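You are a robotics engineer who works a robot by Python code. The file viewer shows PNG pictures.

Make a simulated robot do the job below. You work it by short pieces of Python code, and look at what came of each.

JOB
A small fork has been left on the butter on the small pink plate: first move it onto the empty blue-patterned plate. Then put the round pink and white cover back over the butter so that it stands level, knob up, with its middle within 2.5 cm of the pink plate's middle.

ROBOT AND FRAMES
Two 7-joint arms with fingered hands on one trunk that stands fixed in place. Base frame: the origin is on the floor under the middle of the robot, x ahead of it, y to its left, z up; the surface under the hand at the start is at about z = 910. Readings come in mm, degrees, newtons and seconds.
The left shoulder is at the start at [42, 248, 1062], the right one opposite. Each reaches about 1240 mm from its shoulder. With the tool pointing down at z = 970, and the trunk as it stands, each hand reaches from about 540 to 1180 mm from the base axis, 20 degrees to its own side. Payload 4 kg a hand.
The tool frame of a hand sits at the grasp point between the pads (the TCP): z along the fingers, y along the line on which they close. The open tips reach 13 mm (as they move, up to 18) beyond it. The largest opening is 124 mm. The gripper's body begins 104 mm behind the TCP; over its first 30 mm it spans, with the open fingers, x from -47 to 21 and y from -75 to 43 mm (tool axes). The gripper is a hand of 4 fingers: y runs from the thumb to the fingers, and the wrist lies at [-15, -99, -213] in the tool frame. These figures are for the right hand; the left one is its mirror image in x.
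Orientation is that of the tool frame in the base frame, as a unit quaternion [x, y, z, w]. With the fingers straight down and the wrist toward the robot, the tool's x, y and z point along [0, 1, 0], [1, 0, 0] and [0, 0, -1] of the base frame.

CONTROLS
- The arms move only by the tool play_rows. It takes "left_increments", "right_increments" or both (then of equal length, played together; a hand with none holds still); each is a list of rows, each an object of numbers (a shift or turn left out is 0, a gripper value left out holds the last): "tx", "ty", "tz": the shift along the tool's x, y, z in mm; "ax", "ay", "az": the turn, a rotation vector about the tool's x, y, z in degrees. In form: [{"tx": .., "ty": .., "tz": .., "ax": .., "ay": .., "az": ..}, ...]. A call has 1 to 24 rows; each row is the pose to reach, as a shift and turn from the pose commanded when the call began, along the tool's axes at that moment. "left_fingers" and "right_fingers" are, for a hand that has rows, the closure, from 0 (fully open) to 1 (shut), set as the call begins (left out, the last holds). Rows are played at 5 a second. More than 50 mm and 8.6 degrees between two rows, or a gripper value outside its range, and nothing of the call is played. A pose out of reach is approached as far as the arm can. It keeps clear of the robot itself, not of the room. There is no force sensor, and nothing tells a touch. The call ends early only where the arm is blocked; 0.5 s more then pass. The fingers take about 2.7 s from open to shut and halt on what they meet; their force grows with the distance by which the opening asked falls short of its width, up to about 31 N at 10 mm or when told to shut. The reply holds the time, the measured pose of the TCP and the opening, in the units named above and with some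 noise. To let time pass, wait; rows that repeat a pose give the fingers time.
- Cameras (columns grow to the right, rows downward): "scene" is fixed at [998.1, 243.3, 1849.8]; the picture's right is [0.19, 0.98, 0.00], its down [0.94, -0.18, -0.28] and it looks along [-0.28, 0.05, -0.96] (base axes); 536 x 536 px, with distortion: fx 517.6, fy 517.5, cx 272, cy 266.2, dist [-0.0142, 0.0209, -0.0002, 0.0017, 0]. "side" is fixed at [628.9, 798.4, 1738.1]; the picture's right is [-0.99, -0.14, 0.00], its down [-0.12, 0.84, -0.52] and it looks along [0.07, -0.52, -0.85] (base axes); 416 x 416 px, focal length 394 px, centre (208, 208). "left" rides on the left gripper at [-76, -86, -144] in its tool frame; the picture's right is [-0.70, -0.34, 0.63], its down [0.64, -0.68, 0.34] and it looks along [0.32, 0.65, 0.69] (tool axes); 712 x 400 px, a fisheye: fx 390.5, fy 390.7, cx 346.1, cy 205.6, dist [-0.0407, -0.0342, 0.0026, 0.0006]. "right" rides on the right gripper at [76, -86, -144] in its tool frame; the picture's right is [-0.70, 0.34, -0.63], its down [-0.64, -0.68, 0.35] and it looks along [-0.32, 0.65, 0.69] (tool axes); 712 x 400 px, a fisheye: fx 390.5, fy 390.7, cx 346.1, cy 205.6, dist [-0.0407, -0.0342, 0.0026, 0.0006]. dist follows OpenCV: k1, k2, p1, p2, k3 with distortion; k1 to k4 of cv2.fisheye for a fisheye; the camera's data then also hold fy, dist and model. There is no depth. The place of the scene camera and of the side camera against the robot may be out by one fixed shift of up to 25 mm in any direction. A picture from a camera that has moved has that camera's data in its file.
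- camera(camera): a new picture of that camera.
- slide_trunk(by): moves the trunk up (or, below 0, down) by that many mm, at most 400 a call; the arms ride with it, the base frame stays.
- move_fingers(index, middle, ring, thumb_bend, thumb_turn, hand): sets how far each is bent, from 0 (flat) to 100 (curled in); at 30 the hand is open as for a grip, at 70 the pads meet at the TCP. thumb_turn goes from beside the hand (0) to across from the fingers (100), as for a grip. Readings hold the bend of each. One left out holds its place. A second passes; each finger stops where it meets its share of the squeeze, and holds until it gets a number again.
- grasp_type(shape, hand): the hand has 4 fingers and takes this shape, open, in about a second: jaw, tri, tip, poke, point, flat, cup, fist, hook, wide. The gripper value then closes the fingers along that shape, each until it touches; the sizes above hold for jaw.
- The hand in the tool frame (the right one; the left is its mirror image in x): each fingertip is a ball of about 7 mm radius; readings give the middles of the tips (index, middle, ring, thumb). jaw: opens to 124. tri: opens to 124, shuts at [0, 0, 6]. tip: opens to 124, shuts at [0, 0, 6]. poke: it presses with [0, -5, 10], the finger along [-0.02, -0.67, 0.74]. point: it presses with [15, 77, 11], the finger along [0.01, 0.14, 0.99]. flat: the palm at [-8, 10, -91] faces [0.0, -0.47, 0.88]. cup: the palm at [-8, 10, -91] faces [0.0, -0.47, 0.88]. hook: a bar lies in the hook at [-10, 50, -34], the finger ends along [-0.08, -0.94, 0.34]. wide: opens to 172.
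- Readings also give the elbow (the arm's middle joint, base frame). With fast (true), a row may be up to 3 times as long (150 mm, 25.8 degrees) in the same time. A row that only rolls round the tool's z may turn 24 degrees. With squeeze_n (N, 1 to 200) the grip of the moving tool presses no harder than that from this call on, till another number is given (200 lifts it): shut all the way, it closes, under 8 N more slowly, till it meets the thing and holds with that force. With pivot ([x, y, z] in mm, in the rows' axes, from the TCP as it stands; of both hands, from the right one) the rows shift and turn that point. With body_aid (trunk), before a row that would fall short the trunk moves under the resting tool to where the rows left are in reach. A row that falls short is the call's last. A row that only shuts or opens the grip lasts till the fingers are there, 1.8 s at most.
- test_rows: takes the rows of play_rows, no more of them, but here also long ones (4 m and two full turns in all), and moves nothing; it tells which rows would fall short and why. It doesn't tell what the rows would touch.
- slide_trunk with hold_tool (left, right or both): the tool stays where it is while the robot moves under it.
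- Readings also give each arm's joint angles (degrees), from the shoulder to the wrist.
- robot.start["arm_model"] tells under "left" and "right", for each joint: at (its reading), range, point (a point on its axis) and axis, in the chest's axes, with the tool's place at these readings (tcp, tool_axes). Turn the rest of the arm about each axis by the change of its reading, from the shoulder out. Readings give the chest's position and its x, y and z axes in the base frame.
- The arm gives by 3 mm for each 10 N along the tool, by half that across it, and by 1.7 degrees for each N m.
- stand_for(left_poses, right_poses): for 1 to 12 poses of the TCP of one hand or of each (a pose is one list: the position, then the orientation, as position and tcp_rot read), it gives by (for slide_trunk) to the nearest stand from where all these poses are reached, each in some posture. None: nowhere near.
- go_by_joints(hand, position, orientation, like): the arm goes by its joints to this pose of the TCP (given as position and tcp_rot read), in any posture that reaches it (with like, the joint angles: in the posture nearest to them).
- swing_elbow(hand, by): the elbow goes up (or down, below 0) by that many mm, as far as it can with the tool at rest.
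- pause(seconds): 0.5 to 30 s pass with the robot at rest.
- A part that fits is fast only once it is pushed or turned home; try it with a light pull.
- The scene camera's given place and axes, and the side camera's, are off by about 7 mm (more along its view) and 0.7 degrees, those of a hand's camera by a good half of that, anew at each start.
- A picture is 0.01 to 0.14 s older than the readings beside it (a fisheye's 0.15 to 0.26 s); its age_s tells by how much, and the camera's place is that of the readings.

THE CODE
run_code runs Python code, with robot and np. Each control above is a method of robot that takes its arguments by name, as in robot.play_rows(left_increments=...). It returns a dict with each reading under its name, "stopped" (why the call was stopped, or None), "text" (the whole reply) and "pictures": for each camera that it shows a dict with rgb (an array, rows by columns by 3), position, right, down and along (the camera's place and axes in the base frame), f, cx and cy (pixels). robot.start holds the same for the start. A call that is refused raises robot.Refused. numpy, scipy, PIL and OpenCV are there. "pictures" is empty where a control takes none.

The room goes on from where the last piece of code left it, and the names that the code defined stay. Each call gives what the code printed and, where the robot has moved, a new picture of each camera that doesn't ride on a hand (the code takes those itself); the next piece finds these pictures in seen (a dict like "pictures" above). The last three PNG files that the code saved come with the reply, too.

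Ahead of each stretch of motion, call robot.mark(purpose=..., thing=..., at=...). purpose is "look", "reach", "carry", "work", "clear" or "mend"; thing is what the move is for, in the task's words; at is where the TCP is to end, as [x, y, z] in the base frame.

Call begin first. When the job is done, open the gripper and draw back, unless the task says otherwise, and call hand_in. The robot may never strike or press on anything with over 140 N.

Request:
begin()

```text
The code runs in /workdir/runs/start0.
time_s: 0.0
left_position: [590.5, 478.3, 1200.5]
left_tcp_rot: [0.707, 0.707, -0.001, 0.0]
left_gripper_width: 123.5
left_shape: jaw
left_bend: [30.0, 30.0, 30.0, 30.0, 98.0]
left_fingertips: [[-8.8, 69.2, 5.4], [9.4, 68.9, 5.0], [26.4, 69.9, 0.4], [-1.3, -68.9, 0.2]]
left_joint angles: [6.5, 113.7, 29.9, 112.3, 102.7, -72.5, 34.0]
left_elbow: [82.3, 718.5, 1285.6]
right_position: [717.6, 5.2, 1155.2]
right_tcp_rot: [0.707, 0.707, 0.0, -0.001]
right_gripper_width: 123.8
right_shape: jaw
right_bend: [30.0, 30.0, 30.0, 30.0, 98.0]
right_fingertips: [[8.1, 69.2, 6.1], [-9.5, 69.1, 4.8], [-25.4, 70.0, 0.2], [0.2, -69.5, 0.4]]
right_joint angles: [110.5, 25.2, -68.4, 101.1, -111.1, 103.5, -111.0]
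right_elbow: [515.7, -436.5, 1172.8]
trunk travel left (down, up): [-225.0, 253.0]
chest position: [6.7, 2.8, 1066.0]
chest axes: [[0.9875, -0.0006, -0.1575], [0.0002, 1.0, -0.0028], [0.1575, 0.0027, 0.9875]]
at 0 s; pictures: scene, side
```

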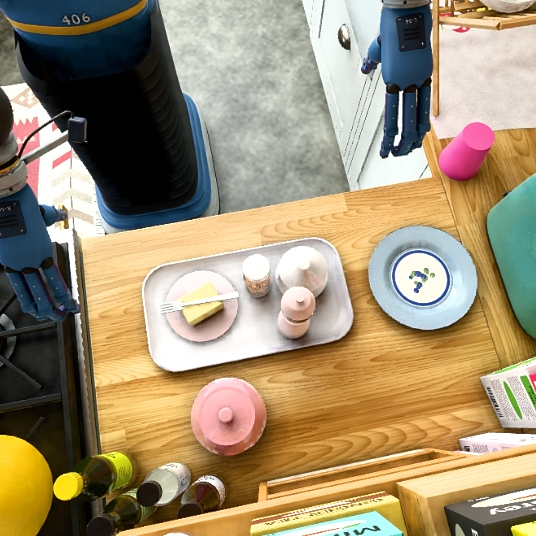

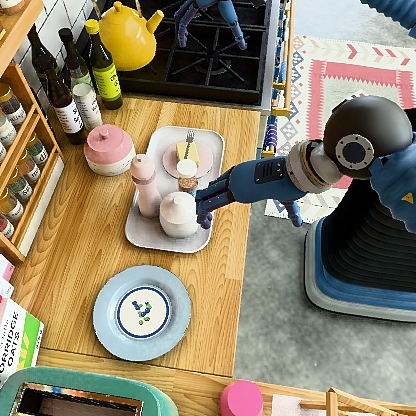

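```python
import numpy as np, cv2, json
from PIL import Image
S=robot.start
print(S.keys())
for k,v in S['pictures'].items(): print(k,{a:b for a,b in v.items() if a!='rgb'})
print(S['arm_model'])
def up(img,box,s,name):
    x0,y0,x1,y1=box
    im=Image.fromarray(img[y0:y1,x0:x1]).resize(((x1-x0)*s,(y1-y0)*s),Image.BICUBIC); im.save(name)
P0=S['pictures']
up(P0['scene']['rgb'],(130,210,370,470),4,'a.png')
up(P0['side']['rgb'],(70,100,240,370),4,'b.png')
L0=robot.camera(camera='left')['pictures']['left']; R0=robot.camera(camera='right')['pictures']['right']
print({a:b for a,b in R0.items() if a!='rgb'})
Image.fromarray(np.vstack([L0['rgb'],R0['rgb']])).save('c.png')
```

```text
dict_keys(['stopped', 'text', 'time_s', 'left_position', 'left_tcp_rot', 'left_gripper_width', 'left_shape', 'left_bend', 'left_fingertips', 'left_joint angles', 'left_elbow', 'right_position', 'right_tcp_rot', 'right_gripper_width', 'right_shape', 'right_bend', 'right_fingertips', 'right_joint angles', 'right_elbow', 'trunk travel left (down, up)', 'chest position', 'chest axes', 'pictures', 'arm_model'])
scene {'position': array([ 998.1,  243.3, 1849.8]), 'right': array([0.1857, 0.9826, 0.    ]), 'down': array([ 0.9423, -0.1781, -0.2836]), 'along': array([-0.2787,  0.0527, -0.9589]), 'f': 517.6, 'cx': 272.0, 'cy': 266.2, 'fy': 517.5, 'dist': array([-0.0142,  0.0209, -0.0002,  0.0017,  0.    ]), 'model': 'radial', 'age_s': 0.043}
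right {'position': array([ 632.6,   81.7, 1299.3]), 'right': array([ 0.3383, -0.6948,  0.6347]), 'down': array([-0.6822, -0.6457, -0.3431]), 'along': array([ 0.6482, -0.3169, -0.6924]), 'f': 390.5, 'cx': 346.1, 'cy': 205.6, 'fy': 390.7, 'dist': array([-0.0407, -0.0342,  0.0026,  0.0006]), 'model': 'fisheye', 'age_s': 0.222}
left {'position': array([ 504.9,  401.9, 1345. ]), 'right': array([-0.3366, -0.6962, -0.6341]), 'down': array([-0.6817,  0.6447, -0.3458]), 'along': array([ 0.6496,  0.3159, -0.6916]), 'f': 390.5, 'cx': 346.1, 'cy': 205.6, 'fy': 390.7, 'dist': array([-0.0407, -0.0342,  0.0026,  0.0006]), 'model': 'fisheye', 'age_s': 0.235}
side {'position': array([ 628.9,  798.4, 1738.1]), 'right': array([-0.9896, -0.1437,  0.    ]), 'down': array([-0.1227,  0.8449, -0.5206]), 'along': array([ 0.0748, -0.5152, -0.8538]), 'f': 394.4, 'cx': 208.0, 'cy': 208.0, 'age_s': 0.038}
{'left': {'at': [6.48, 113.67, 29.94, 112.3, 102.69, -72.5, 33.97], 'range': [[-66.0, 170.0], [-23.0, 147.0], [-147.0, 147.0], [2.0, 144.0], [-164.0, 164.0], [-115.0, 115.0], [-172.0, 172.0]], 'point': [[34.8, 159.8, 1.9], [34.7, 245.1, 2.1], [27.3, 387.8, 64.7], [39.5, 713.4, 231.0], [166.6, 659.6, 307.8], [416.2, 485.5, 425.7], [455.9, 485.7, 387.7]], 'axis': [[0.0004, -1.0, -0.0028], [0.9931, 0.0001, 0.1174], [0.0475, -0.9148, -0.4012], [0.5886, 0.3501, -0.7286], [-0.7647, 0.5335, -0.3614], [-0.3851, -0.828, -0.4075], [-0.7227, -0.004, 0.6911]], 'slides': [False, False, False, False, False, False, False], 'tcp': [548.3, 471.5, 231.2], 'tool_axes': [[-0.0013, 1.0, 0.0045], [0.9869, 0.0006, 0.1613], [0.1613, 0.0046, -0.9869]]}, 'right': {'at': [110.48, 25.24, -68.37, 101.12, -111.11, 103.48, -110.98], 'range': [[-66.0, 170.0], [-23.0, 147.0], [-147.0, 147.0], [2.0, 144.0], [-164.0, 164.0], [-115.0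, 115.0], [-172.0, 172.0]], 'point': [[34.9, -165.7, 1.0], [34.9, -251.0, 0.7], [166.9, -317.6, 50.5], [483.7, -442.3, 184.5], [526.8, -312.5, 263.4], [550.3, -16.8, 399.5], [590.0, -16.6, 361.4]], 'axis': [[0.0004, -1.0, -0.0028], [0.3542, 0.0027, -0.9352], [0.8461, -0.4269, 0.3192], [-0.4761, -0.3359, 0.8127], [0.0721, 0.9062, 0.4167], [-0.6461, 0.3607, -0.6726], [0.7221, 0.0036, -0.6918]], 'slides': [False, False, False, False, False, False, False], 'tcp': [682.3, -0.8, 205.0], 'tool_axes': [[-0.0005, 1.0, 0.0046], [0.9871, -0.0002, 0.1604], [0.1604, 0.0046, -0.987]]}}
{'position': array([ 632.6,   81.7, 1299.3]), 'right': array([ 0.3383, -0.6948,  0.6347]), 'down': array([-0.6822, -0.6457, -0.3431]), 'along': array([ 0.6482, -0.3169, -0.6924]), 'f': 390.5, 'cx': 346.1, 'cy': 205.6, 'fy': 390.7, 'dist': array([-0.0407, -0.0342,  0.0026,  0.0006]), 'model': 'fisheye', 'age_s': 0.222}
at 0 s; pictures: a.png, b.png, c.png
```

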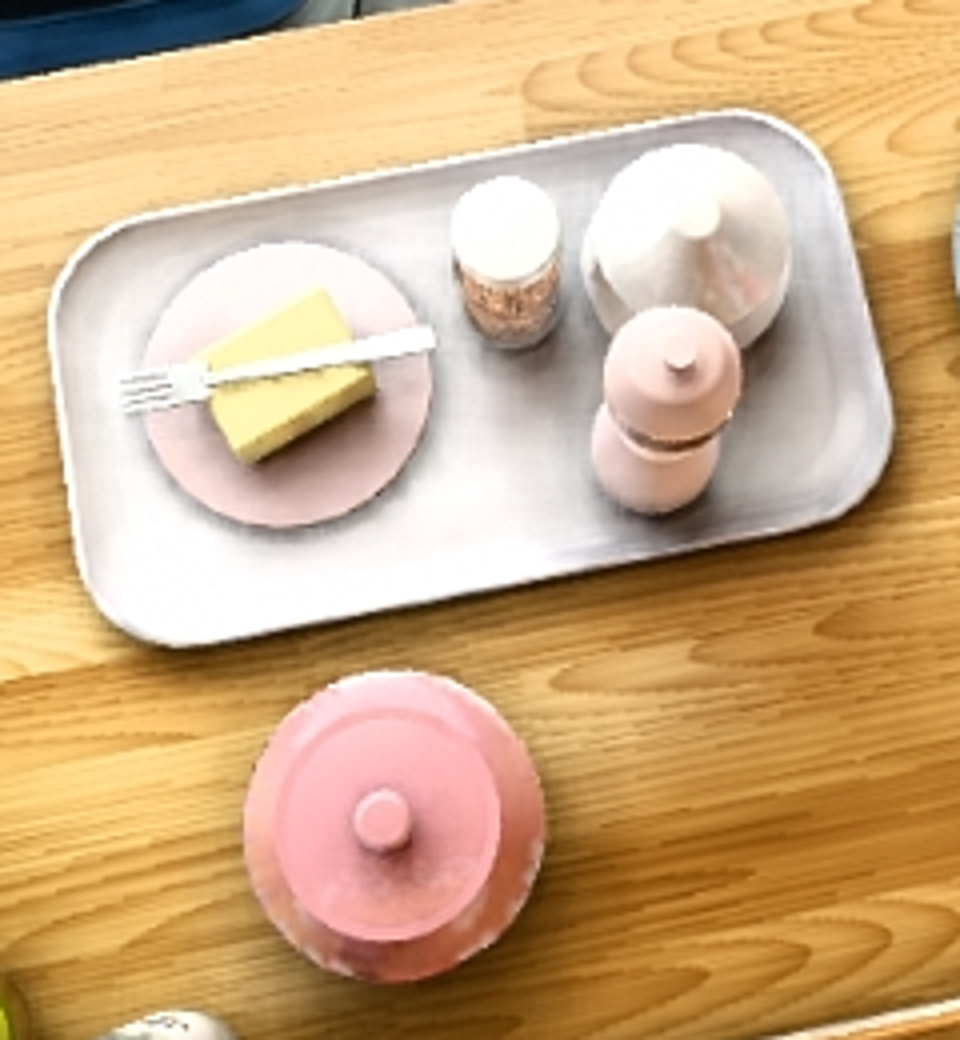

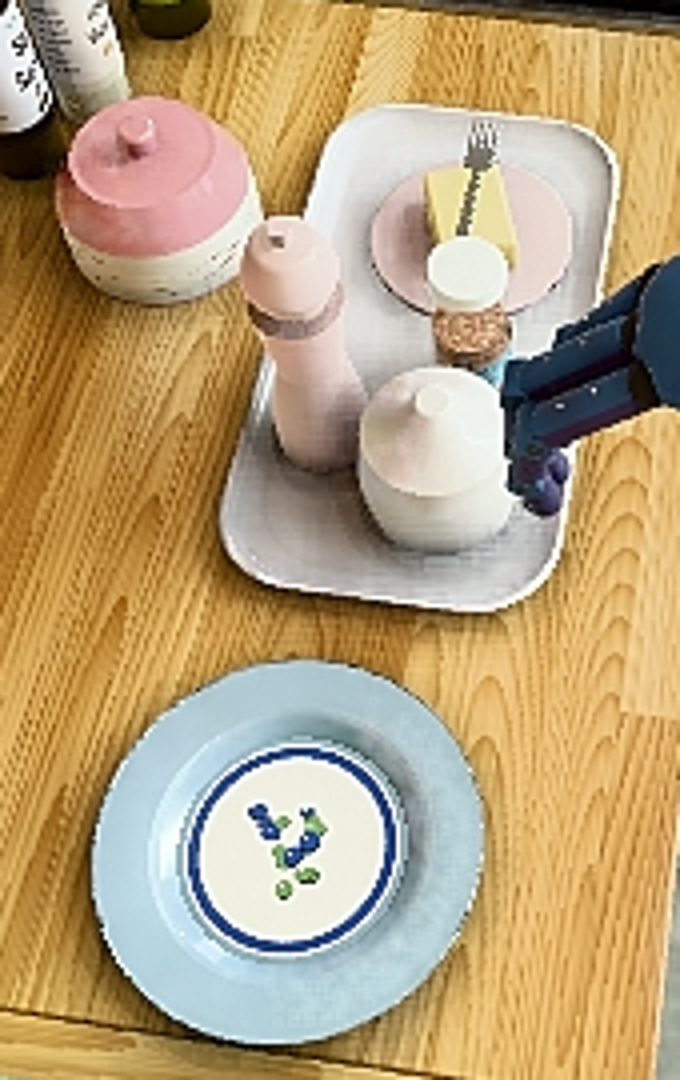

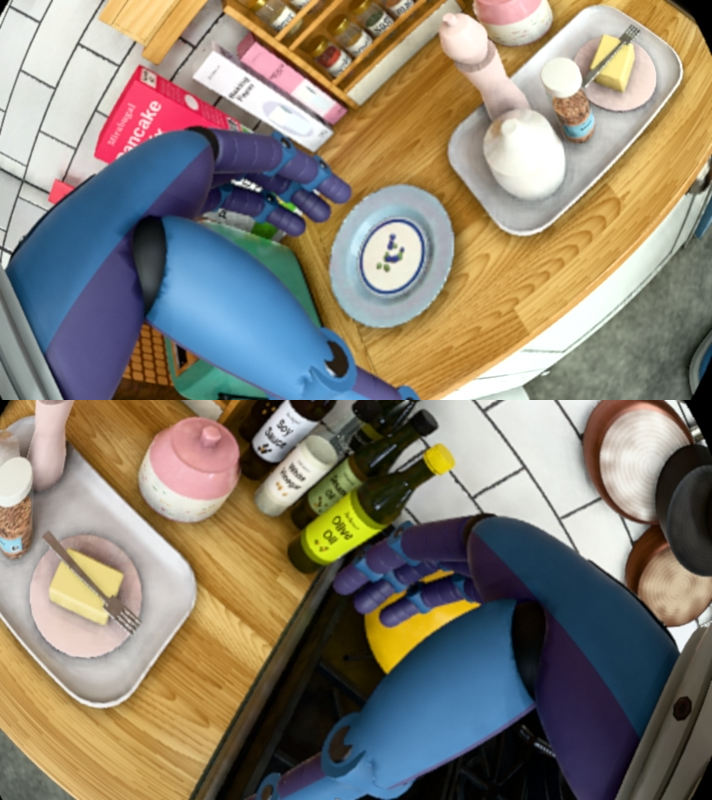

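```python
from scipy.spatial.transform import Rotation as Rot
from scipy.optimize import least_squares
def ray(c,u,v):
    K=np.array([[c['f'],0,c['cx']],[0,c.get('fy',c['f']),c['cy']],[0,0,1.]])
    p=np.array([[[u,v]]],float)
    if c.get('model')=='fisheye': n=cv2.fisheye.undistortPoints(p,K,np.array(c['dist'],float))[0,0]
    elif c.get('model')=='radial': n=cv2.undistortPoints(p,K,np.array(c['dist'],float))[0,0]
    else: n=np.array([(u-c['cx'])/c['f'],(v-c['cy'])/c['f']])
    d=n[0]*c['right']+n[1]*c['down']+c['along']
    return np.array(c['position']),d/np.linalg.norm(d)
def proj(c,P):
    P=np.atleast_2d(np.array(P,float))-c['position']
    X=np.stack([P@c['right'],P@c['down'],P@c['along']],1)
    K=np.array([[c['f'],0,c['cx']],[0,c.get('fy',c['f']),c['cy']],[0,0,1.]])
    if c.get('model')=='fisheye': return cv2.fisheye.projectPoints(X[None],np.zeros(3),np.zeros(3),K,np.array(c['dist'],float))[0][0]
    return cv2.projectPoints(X,np.zeros(3),np.zeros(3),K,np.array(c.get('dist',np.zeros(5)),float))[0][:,0]
def onz(c,u,v,z):
    o,d=ray(c,u,v); return o+d*(z-o[2])/d[2]
def tri(obs):
    A=np.zeros((3,3));b=np.zeros(3);rs=[ray(*o) for o in obs]
    for o,d in rs:
        M=np.eye(3)-np.outer(d,d);A+=M;b+=M@o
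    p=np.linalg.solve(A,b)
    return p.round(1),[round(float(np.linalg.norm(np.cross(p-o,d))),1) for o,d in rs]
def crop(c,box,s,name=None,pts=None):
    x0,y0,x1,y1=box
    im=cv2.resize(c['rgb'][y0:y1,x0:x1],None,fx=s,fy=s,interpolation=cv2.INTER_CUBIC).copy()
    st=10 if s>=4 else 20
    for x in range((x0//st+1)*st,x1,st):
        X=int((x-x0+.5)*s); cv2.line(im,(X,0),(X,8),(255,0,0),1); cv2.putText(im,str(x),(X-12,20),0,0.38,(255,0,0),1)
    for y in range((y0//st+1)*st,y1,st):
        Y=int((y-y0+.5)*s); cv2.line(im,(0,Y),(8,Y),(255,0,0),1); cv2.putText(im,str(y),(10,Y+4),0,0.38,(255,0,0),1)
    if pts is not None:
        for u,v in pts: cv2.circle(im,(int((u-x0+.5)*s),int((v-y0+.5)*s)),2,(0,160,0),-1)
    if name: Image.fromarray(im).save(name)
    return im
crop(R0,(0,0,260,280),4,'a.png')
crop(L0,(430,0,700,210),4,'b.png')
crop(P0['side'],(75,115,225,205),7,'c.png')
```

```text
at 0 s; pictures: a.png, b.png, c.png
```

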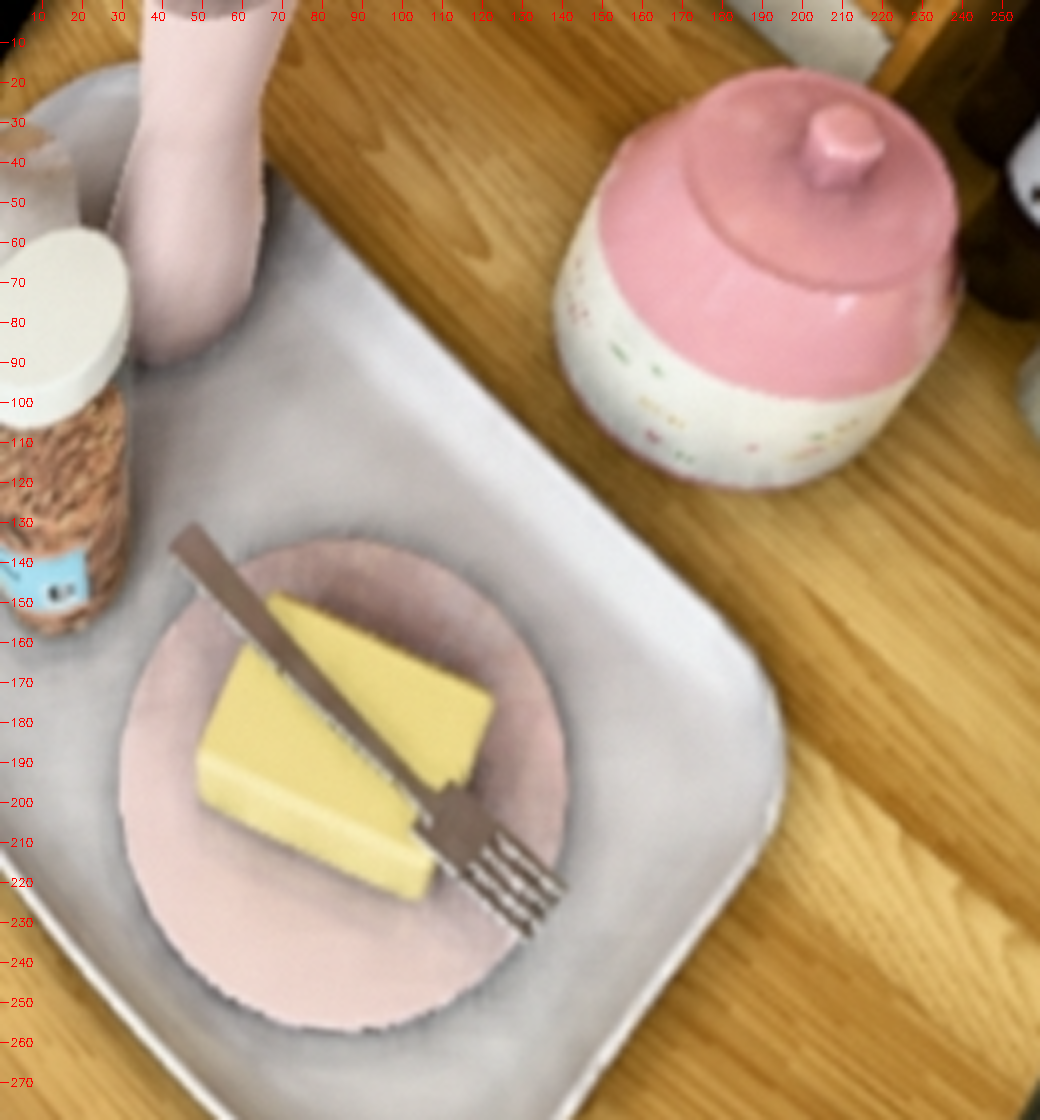

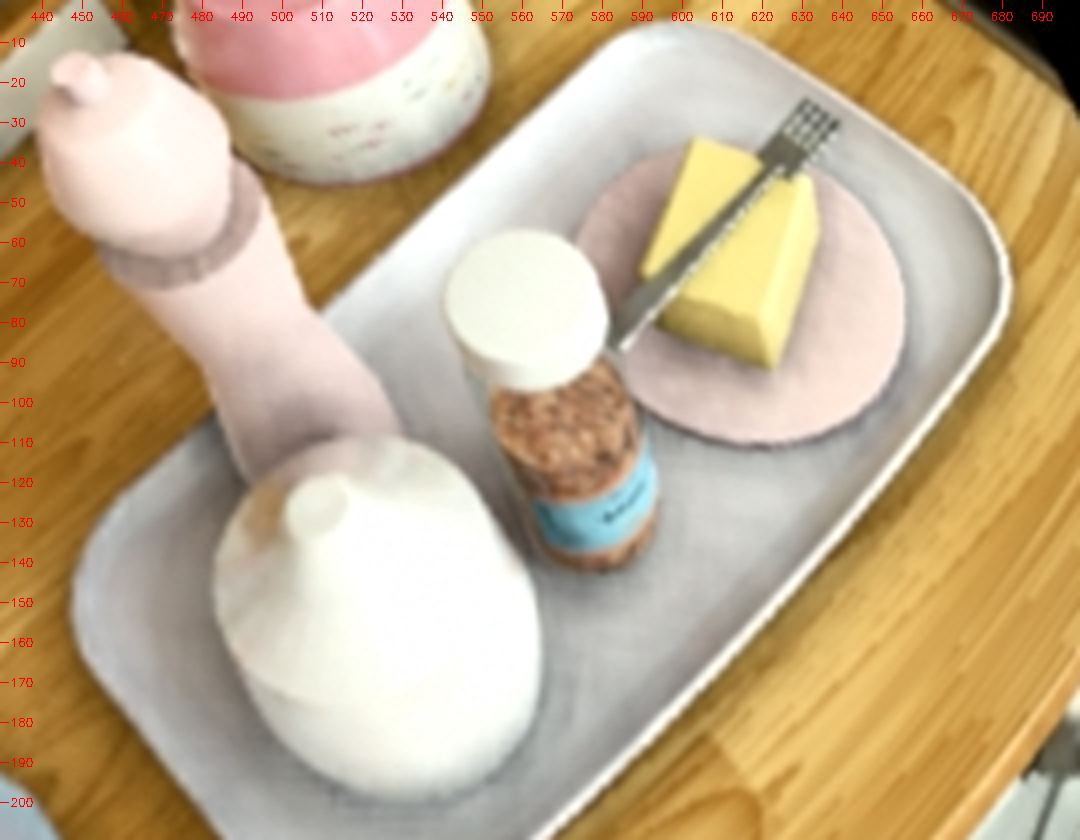

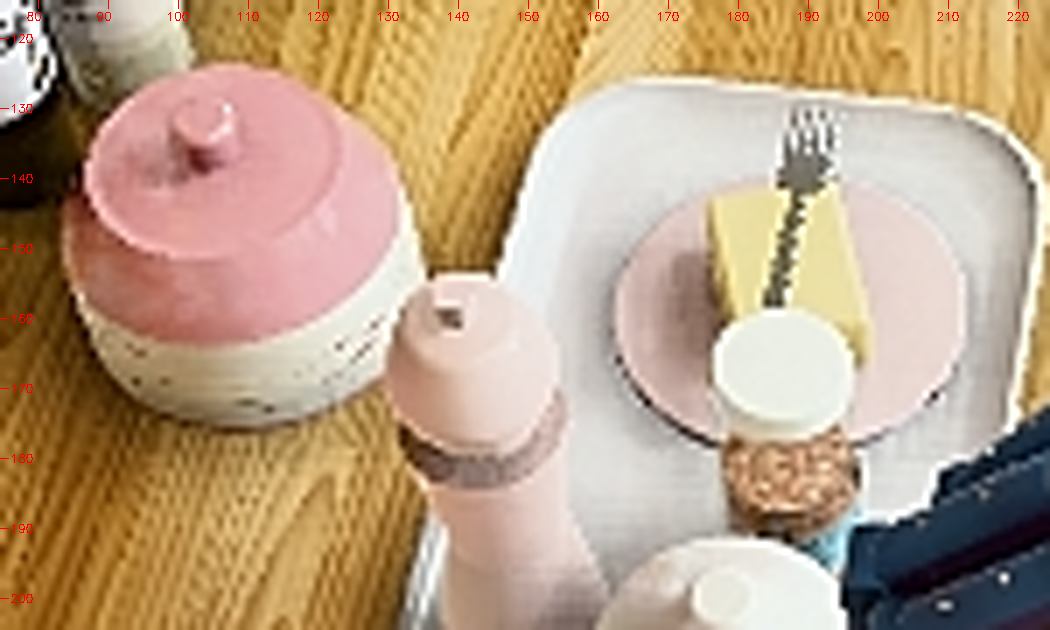

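```python
C=P0['scene'];D=P0['side']
crop(C,(150,240,330,350),6,'a.png')
crop(C,(180,365,280,465),8,'b.png')
crop(R0,(30,120,160,245),8,'c.png')
def sc(x,y): return (130+x/4-.5+.125,210+y/4-.5+.125)
print('knob',tri([(C,*sc(382,818)),(R0,211,32.5),(D,103.6,131.7)]))
print('handle end',tri([(C,*sc(434,337)),(R0,45.5,133),(L0,583,85)]))
print('tine',tri([(C,*sc(122,394)),(R0,136.5,227.5),(L0,635,27),(D,190,130)]))
print('butter c1',tri([(C,*sc(322,288)),(R0,49,188),(L0,619,78)]))
print('butter c2',tri([(C,*sc(245,458)),(R0,122.5,174),(L0,604,34),(D,176,142.7)]))
print('jar top',tri([(C,*sc(506,228)),(L0,561,74),(D,186.5,166.5)]))
print('white knob',tri([(C,*sc(695,215)),(L0,508,126),(D,177.7,199.5)]))
print('mill',tri([(C,*sc(682,352)),(L0,448.5,17),(D,138.5,157.5)]))
```

```text
knob (array([ 973.5,  181.2, 1005.8]), [9.6, 14.4, 6.1])
handle end (array([764.7, 230.6, 945. ]), [12.0, 12.6, 6.8])
tine (array([770. ,  89.6, 944.4]), [8.5, 15.1, 8.7, 11.5])
butter c1 (array([732.3, 185.2, 942.6]), [12.4, 13.0, 4.6])
butter c2 (array([803.3, 136.1, 940. ]), [10.0, 15.5, 9.9, 8.8])
jar top (array([ 751.8,  260.8, 1012.3]), [2.4, 5.0, 6.3])
white knob (array([ 758.1,  344.3, 1000.1]), [1.9, 4.9, 5.7])
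mill (array([ 838.4,  315. , 1099.7]), [3.0, 3.5, 5.1])
at 0 s; pictures: a.png, b.png, c.png
```

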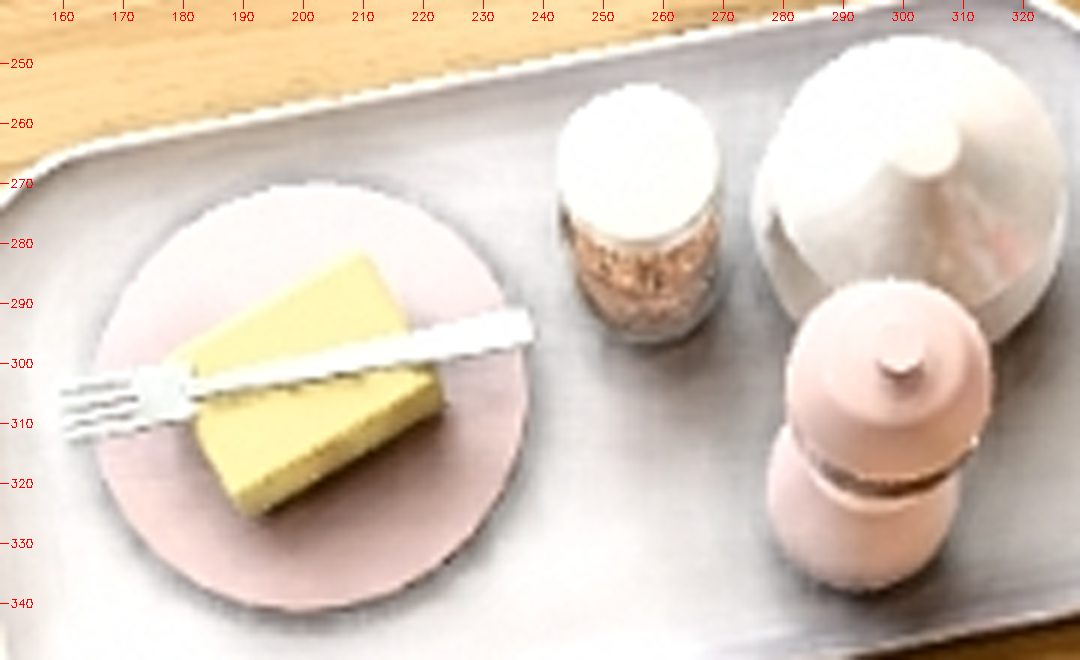

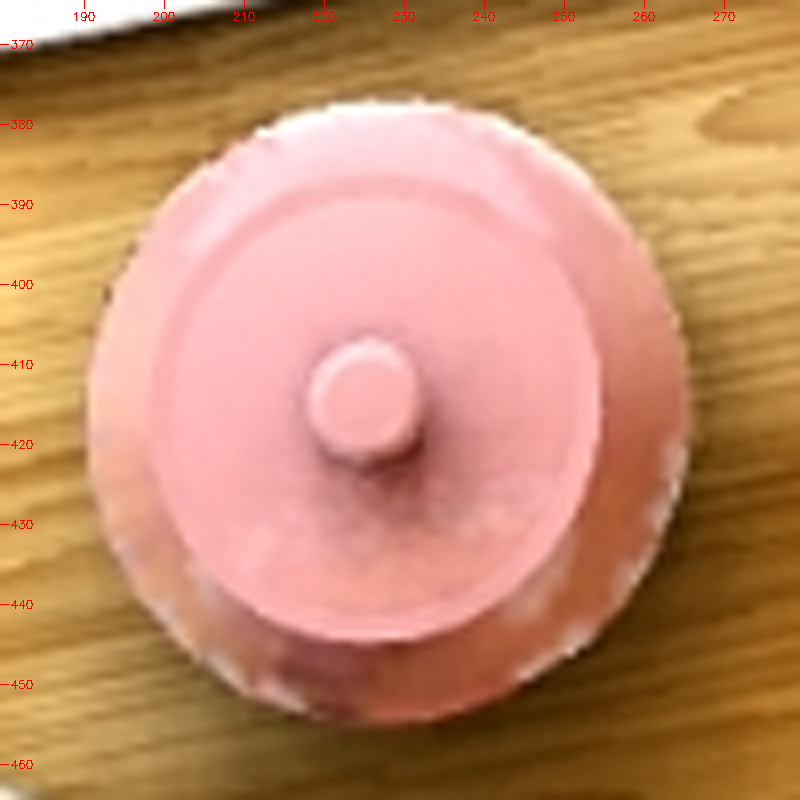

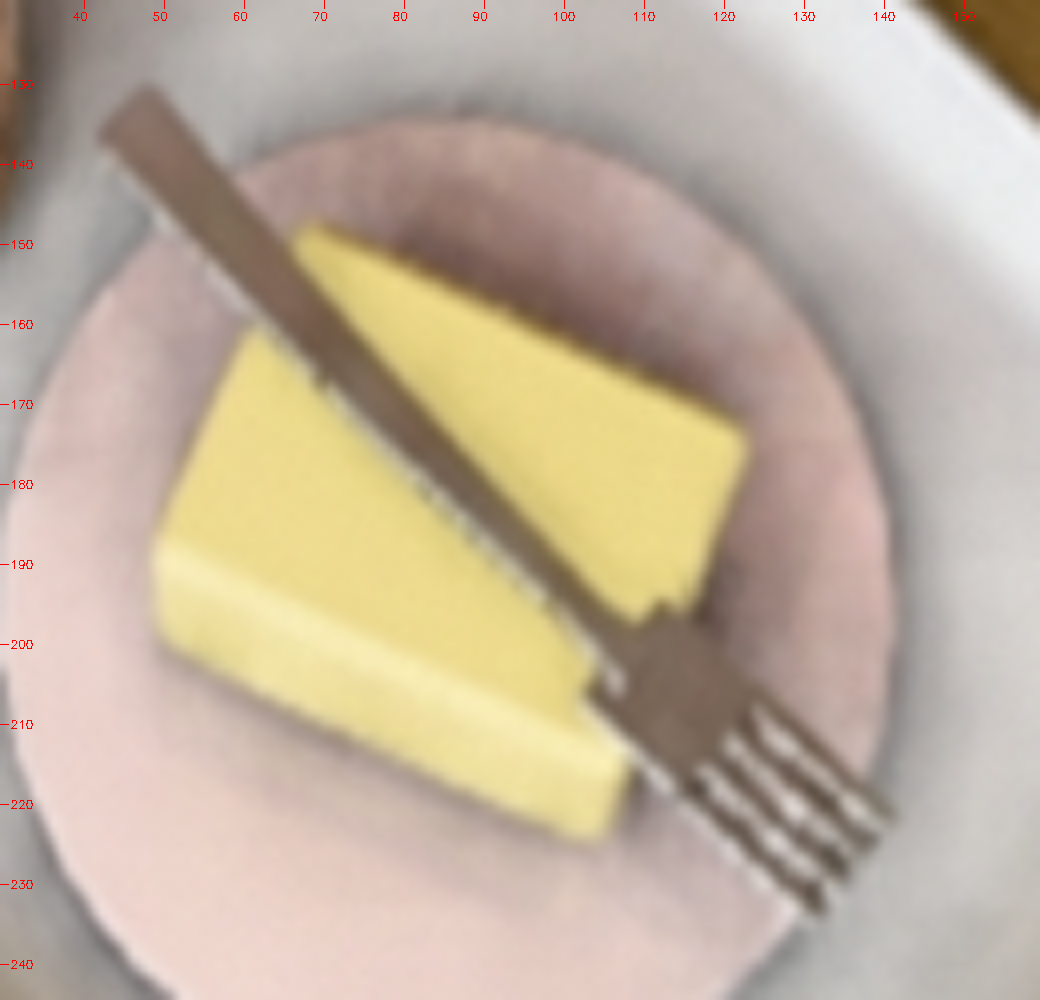

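```python
def tips(r,h):
    R=Rot.from_quat(r[h+'_tcp_rot']);return np.array(r[h+'_position'])+R.apply(np.array(r[h+'_fingertips']))
tR=tips(S,'right');tL=tips(S,'left')
a=crop(R0,(320,110,460,250),5,pts=proj(R0,tR)); b=crop(L0,(240,110,380,250),5,pts=proj(L0,tL))
Image.fromarray(np.hstack([a,b])).save('a.png')
a=crop(C,(0,190,100,330),6,pts=proj(C,tR)); b=crop(C,(345,30,445,170),6,pts=proj(C,tL))
Image.fromarray(np.hstack([a,b])).save('b.png')
a=crop(D,(165,0,265,70),7,pts=proj(D,tR)); b=crop(D,(185,170,315,240),7,pts=proj(D,tL))
Image.fromarray(np.hstack([a,b])).save('c.png')
print(proj(R0,tR),proj(L0,tL),proj(C,tR),proj(C,tL),proj(D,tR),proj(D,tL))
```

```text
[[353.52491201 189.22559796]
 [375.37128442 208.18858568]
 [398.65794253 221.61279397]
 [263.0972389  425.02260678]] [[339.0880571  188.16070905]
 [317.64214091 208.51808686]
 [293.15472881 222.88739802]
 [430.14018582 422.20730616]] [[ 81.66629182 295.32564476]
 [ 68.69977807 297.33259017]
 [ 55.98252825 299.29601381]
 [ 66.98567224 204.13953655]] [[384.44346484 143.9543396 ]
 [396.89857263 141.51667115]
 [409.50740036 138.48856207]
 [367.20667639  59.87673227]] [[189.36588866  46.6712001 ]
 [190.64331954  41.45524752]
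 [191.31240166  35.48842621]
 [249.24774696  47.81794981]] [[218.42226665 208.65663123]
 [217.12241295 218.25972793]
 [215.09706097 226.10187898]
 [305.45350991 221.77777536]]
at 0 s; pictures: a.png, b.png, c.png
```

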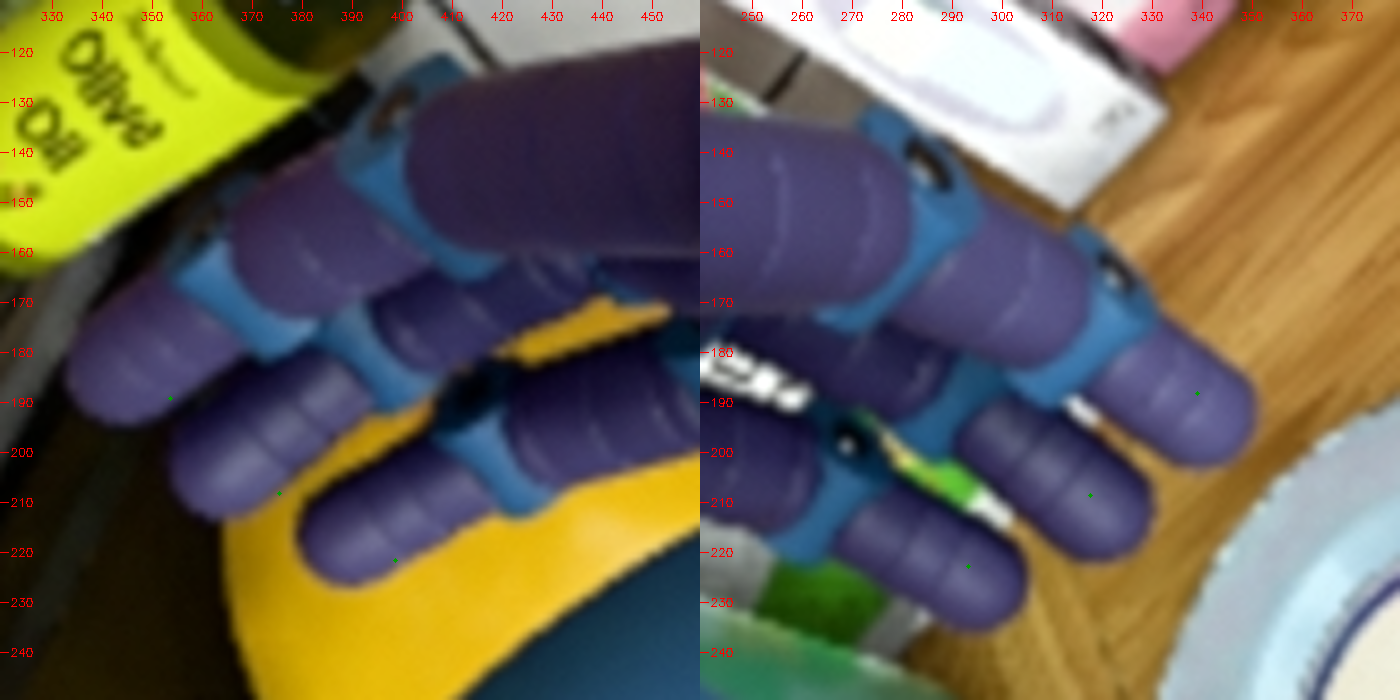

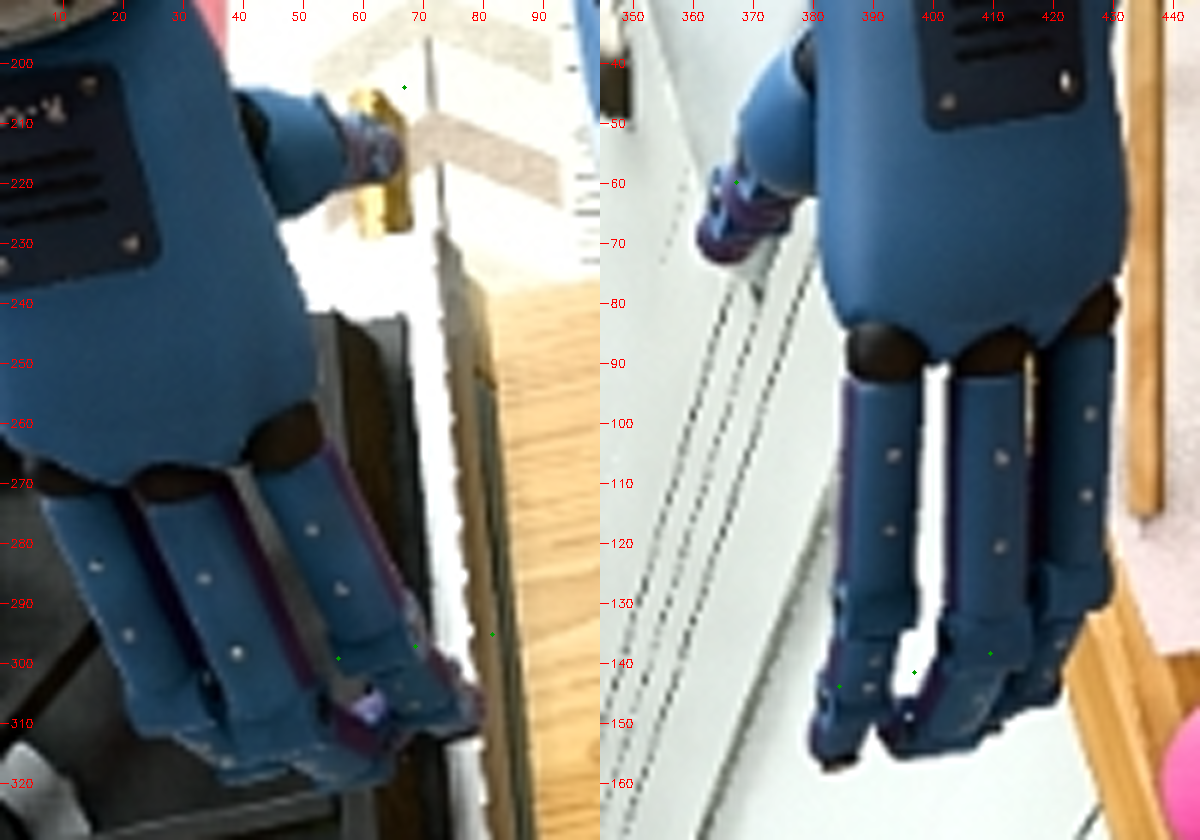

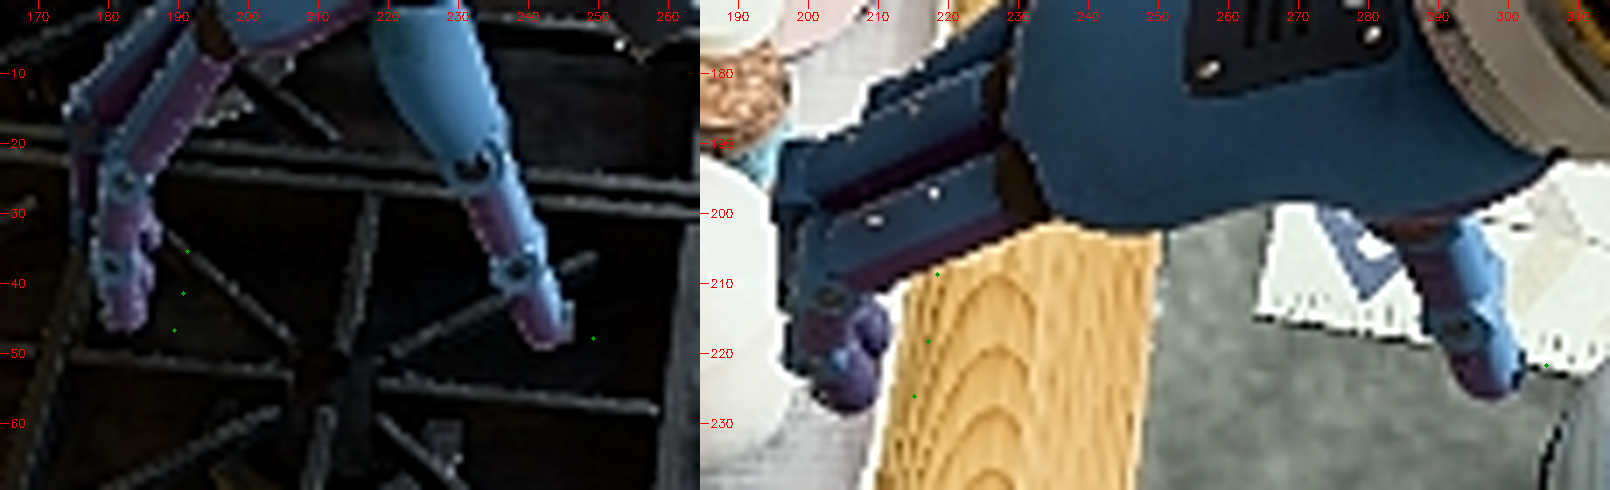

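```python
a=crop(C,(360,215,490,340),5); b=crop(D,(85,255,200,380),5)
Image.fromarray(np.hstack([a,b])).save('a.png')
crop(L0,(320,175,470,335),6,'b.png')
a=crop(C,(40,440,240,536),5); b=crop(R0,(230,0,480,100),4); c_=crop(D,(0,0,200,100),5)
Image.fromarray(np.vstack([a,b,c_])).save('c.png')
```

```text
at 0 s; pictures: a.png, b.png, c.png
```

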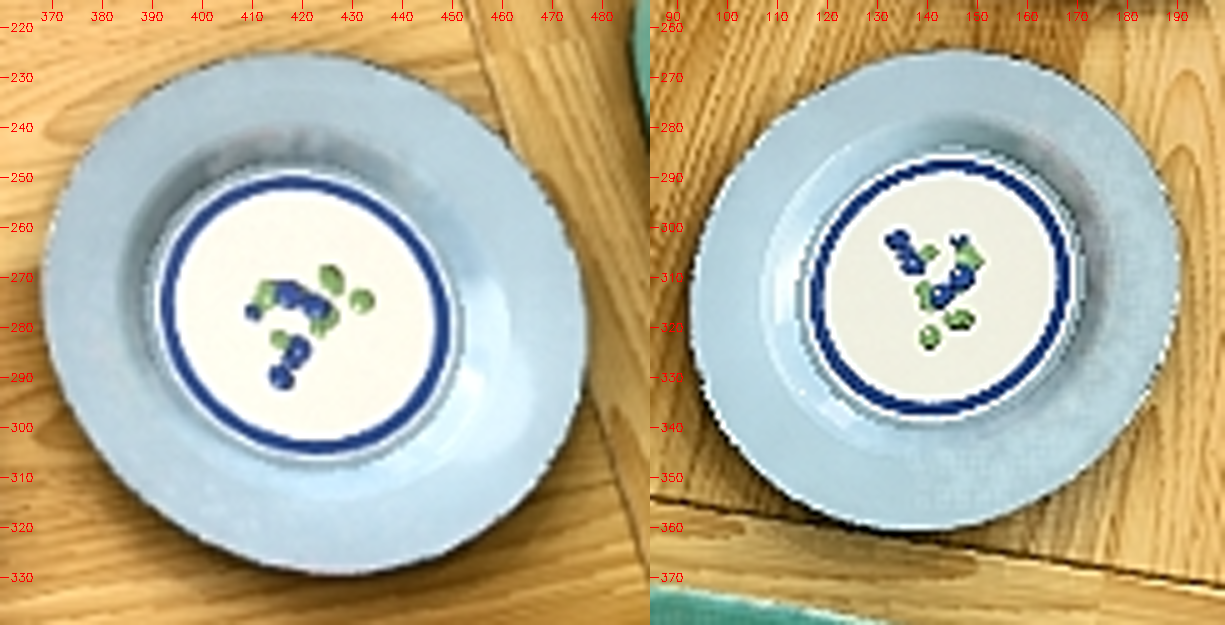

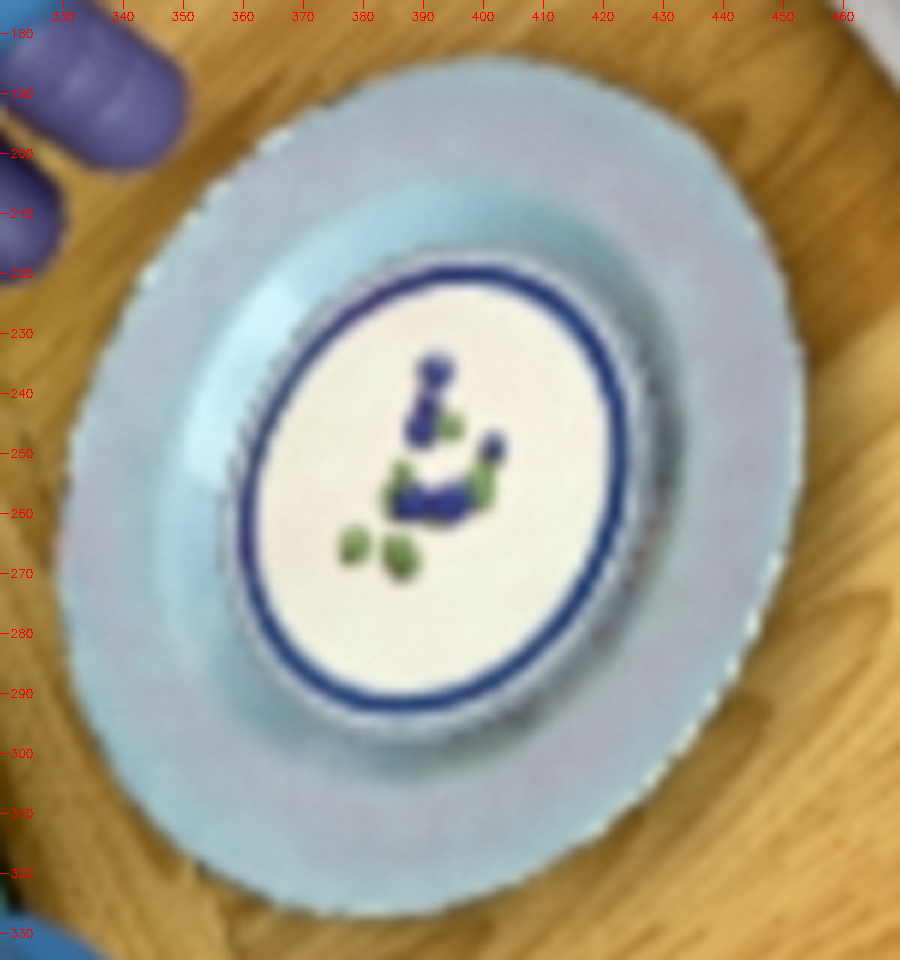

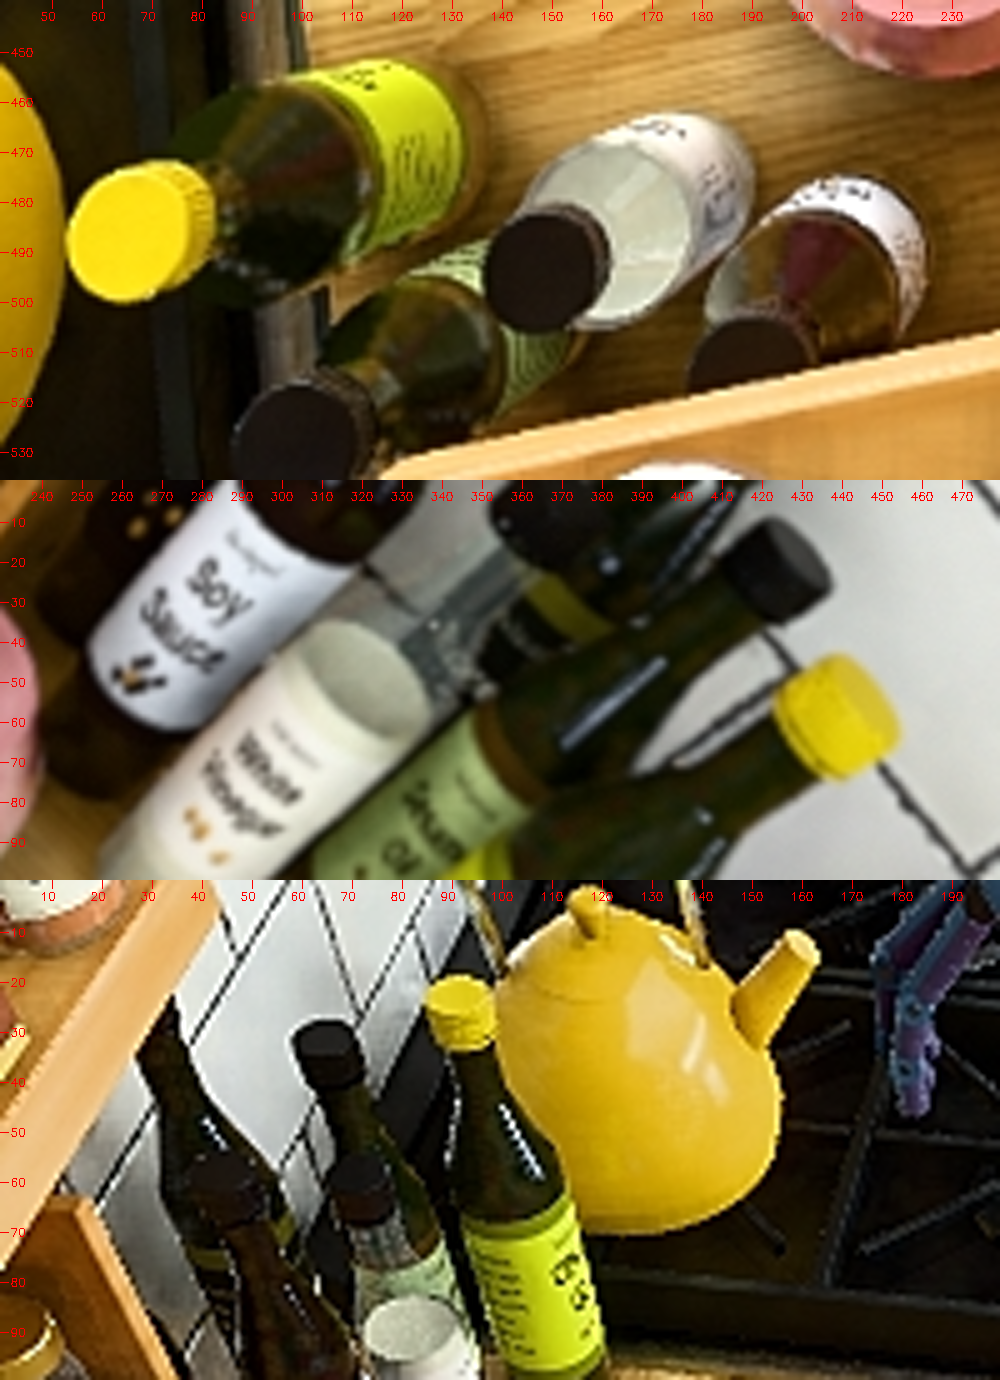

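```python
IM={'C':(C,'scene'),'D':(D,'side'),'L0':(L0,'left'),'R0':(R0,'right')}
KN=[('R0',tR[0],344,184,1),('R0',tR[1],365,202.5,1),('R0',tR[2],390,215.5,1),
('L0',tL[0],339.5,191.5,1),('L0',tL[1],318.5,210.5,1),('L0',tL[2],293.5,224.5,1),
('C',tR[0],76,307.5,1.5),('C',tR[3],62,215,1.5),('C',tL[0],384.5,153,1.5),('C',tL[3],365,68.5,1.2),
('D',tR[0],182.2,43.5,.8),('D',tR[3],242.3,45.7,.8),('D',tL[2],205.7,224,.8),('D',tL[3],297,222.3,.8)]
PT={'knob':[('C',225,414.3),('R0',211,32.5),('D',103.6,131.7)],
'hend':[('C',238,293.7),('R0',45.3,133),('L0',583,85)],
'tine':[('C',160,308.6),('R0',136.5,227.5),('L0',635,27),('D',190,130.3)],
'neck':[('C',181.5,305),('R0',107.5,200),('L0',623,41.5),('D',189,142)],
'b1':[('C',210,281.3),('R0',49,187.5),('L0',619,78)],
'b2':[('C',190.3,324),('R0',123,174),('L0',604,34),('D',176,142.7)],
'b3':[('C',222,301),('R0',68,147),('L0',590,67.5)],
'jar':[('C',256,266.5),('L0',561,74),('D',186.5,166.5)],
'wknob':[('C',303.3,263.5),('L0',508,126),('D',177.7,199.5)],
'mill':[('C',300,298),('L0',448.5,17),('D',138.5,157.5)],
'p1':[('C',432,274.7),('D',140.5,322),('L0',378.5,265.5)],
'p2':[('C',425.7,270.4),('D',146.7,318.6),('L0',386.3,267.4)],
'p3':[('C',416,290),('D',134.2,302.5),('L0',392,236.3)],
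'p4':[('C',410.2,277),('D',146.5,303),('L0',401.7,249)],
'ycap':[('C',65,488),('D',91.7,23.5),('R0',446,54)],
'bcap':[('C',99,528),('D',65,32),('R0',429.5,19.5)],
}
def corr(c,p):
    R=Rot.from_rotvec(np.radians(p[3:])).as_matrix()
    B=np.stack([c['right'],c['down'],c['along']],1); 
    u,_,vt=np.linalg.svd(B);B=u@vt
    B2=B@R
    d=dict(c);d['position']=c['position']+B@p[:3];d['right'],d['down'],d['along']=B2.T;return d
CN=['scene','side','left','right']
def ba():
    global CP,PP
    names=list(PT)
    x0=np.concatenate([np.zeros(27)]+[tri([(IM[i][0],u,v) for i,u,v in PT[n]])[0] for n in names])
    def cams(x):
        out={}
        for k,(c,n) in IM.items():
            i=CN.index(n);d=corr(c,x[6*i:6*i+6])
            if i<2:d['position']=d['position']+x[24:27]
            out[k]=d
        return out
    def res(x):
        cs=cams(x);r=[]
        for i in range(4):
            s=np.array([4,4,7,.45,.45,.45])*(1 if i<2 else .6); r+=list(x[6*i:6*i+6]/s)
        r+=list(x[24:27]/12)
        for k,P,u,v,s in KN: r+=list((proj(cs[k],P)[0]-(u,v))/s)
        for j,n in enumerate(names):
            for k,u,v in PT[n]: r+=list((proj(cs[k],x[27+3*j:30+3*j])[0]-(u,v))/(.6 if k[0] in 'CD' else 1.))
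        return np.array(r)
    o=least_squares(res,x0,loss='soft_l1')
    CP=o.x[:27];PP={n:o.x[27+3*j:30+3*j] for j,n in enumerate(names)}
    cov=np.linalg.inv(o.jac.T@o.jac);sd=np.sqrt(np.diag(cov))
    print(CP[:24].reshape(4,6).round(2),CP[24:].round(1),'cost',o.cost,'max',np.abs(o.fun).max())
    for j,n in enumerate(names):print(n,PP[n].round(1),sd[27+3*j:30+3*j].round(1))
    return o
def fix(c,n):
    i=CN.index(n);d=corr(c,CP[6*i:6*i+6])
    if i<2:d['position']=d['position']+CP[24:27]
    return d
o=ba();print(o.fun.round(1))
```

```text
[[-0.28 -0.63  1.47  0.37  0.77  0.23]
 [ 0.29 -0.03  1.48  0.02  0.03  0.03]
 [-0.2  -1.71  2.56 -0.1  -0.09 -0.3 ]
 [ 5.23  2.1   2.97 -0.32  0.12  0.01]] [-14.1  -4.3  -6.9] cost 24.578570605928817 max 2.179038642586214
knob [ 958.6  179.9 1009.5] [1.7 1.2 2.4]
hend [759.5 232.2 953.3] [1.4 1.2 2.5]
tine [760.3  94.2 953.2] [1.4 1.2 2.6]
neck [760.2 132.5 952.2] [1.4 1.2 2.6]
b1 [727.1 187.3 951.9] [1.4 1.2 2.7]
b2 [793.8 139.4 947.9] [1.7 1.3 2.9]
b3 [768.  202.4 953.6] [1.6 1.2 2.7]
jar [ 738.4  269.6 1028. ] [1.1 1.1 2. ]
wknob [ 744.7  349.7 1015.5] [1.2 1.1 2. ]
mill [ 822.4  320.5 1109.7] [1.2 1.1 1.7]
p1 [783.2 593.4 917. ] [1.6 1.7 2.9]
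p2 [772.7 584.4 916.4] [1.6 1.7 2.9]
p3 [806.  555.5 917.7] [1.6 1.6 2.8]
p4 [780.  552.2 916.8] [1.6 1.6 2.9]
ycap [1010.6  -13.9 1163.8] [1.9 1.7 2.2]
bcap [1063.1   19.9 1158.6] [2.  1.6 2.2]
[-0.1 -0.2  0.2  0.8  1.7  0.5  0.1 -0.   0.2  0.1  0.1  0.1 -0.1 -0.7
  0.6 -0.4 -0.3 -1.1  2.2  0.9  0.7 -1.2  0.5  0.  -1.2 -0.4 -0.6 -0.4
 -0.8  1.  -0.  -0.2  0.6  0.5 -1.3 -0.3  0.1 -0.1  0.5 -0.1  0.5 -0.9
 -0.1 -0.7  0.2  0.3 -0.2  0.3  1.4  0.7  0.  -0.5  1.8 -0.  -1.6  0.5
 -0.2  0.9  0.2  0.3  0.2 -0.2  0.1 -0.6  0.6 -1.5 -0.3  0.4  0.4  0.2
 -0.2  0.4 -0.2  1.8  0.   0.8 -0.3  0.2  0.7 -0.2  0.  -0.5 -0.6 -0.2
 -0.   0.3 -0.7  0.8  0.5 -2.  -1.4  0.3 -0.1 -1.   0.4 -0.9  1.1 -0.
  0.8 -1.2 -0.1  0.5 -0.4 -0.4 -0.1 -0.3 -0.2  0.1  0.5  0.7 -0.   0.8
 -0.2 -0.2 -0.1 -0.2  0.3 -0.6  0.6  0.7 -0.5  0.1  0.   0.1  0.   0.1
 -0.2  0.1 -0.1 -0.2 -0.1  0.2  0.1 -0.1 -0.  -0.1 -0.  -0.1  0.1  0.2
  0.2  0.2 -0.2  0.   0.2  0.4 -0.3 -1.9 -0.5  0.2  1.  -0.3  0.1  0.1
 -0.  -0.6 -0.4]
at 0 s; pictures: none, as the robot has not moved
```

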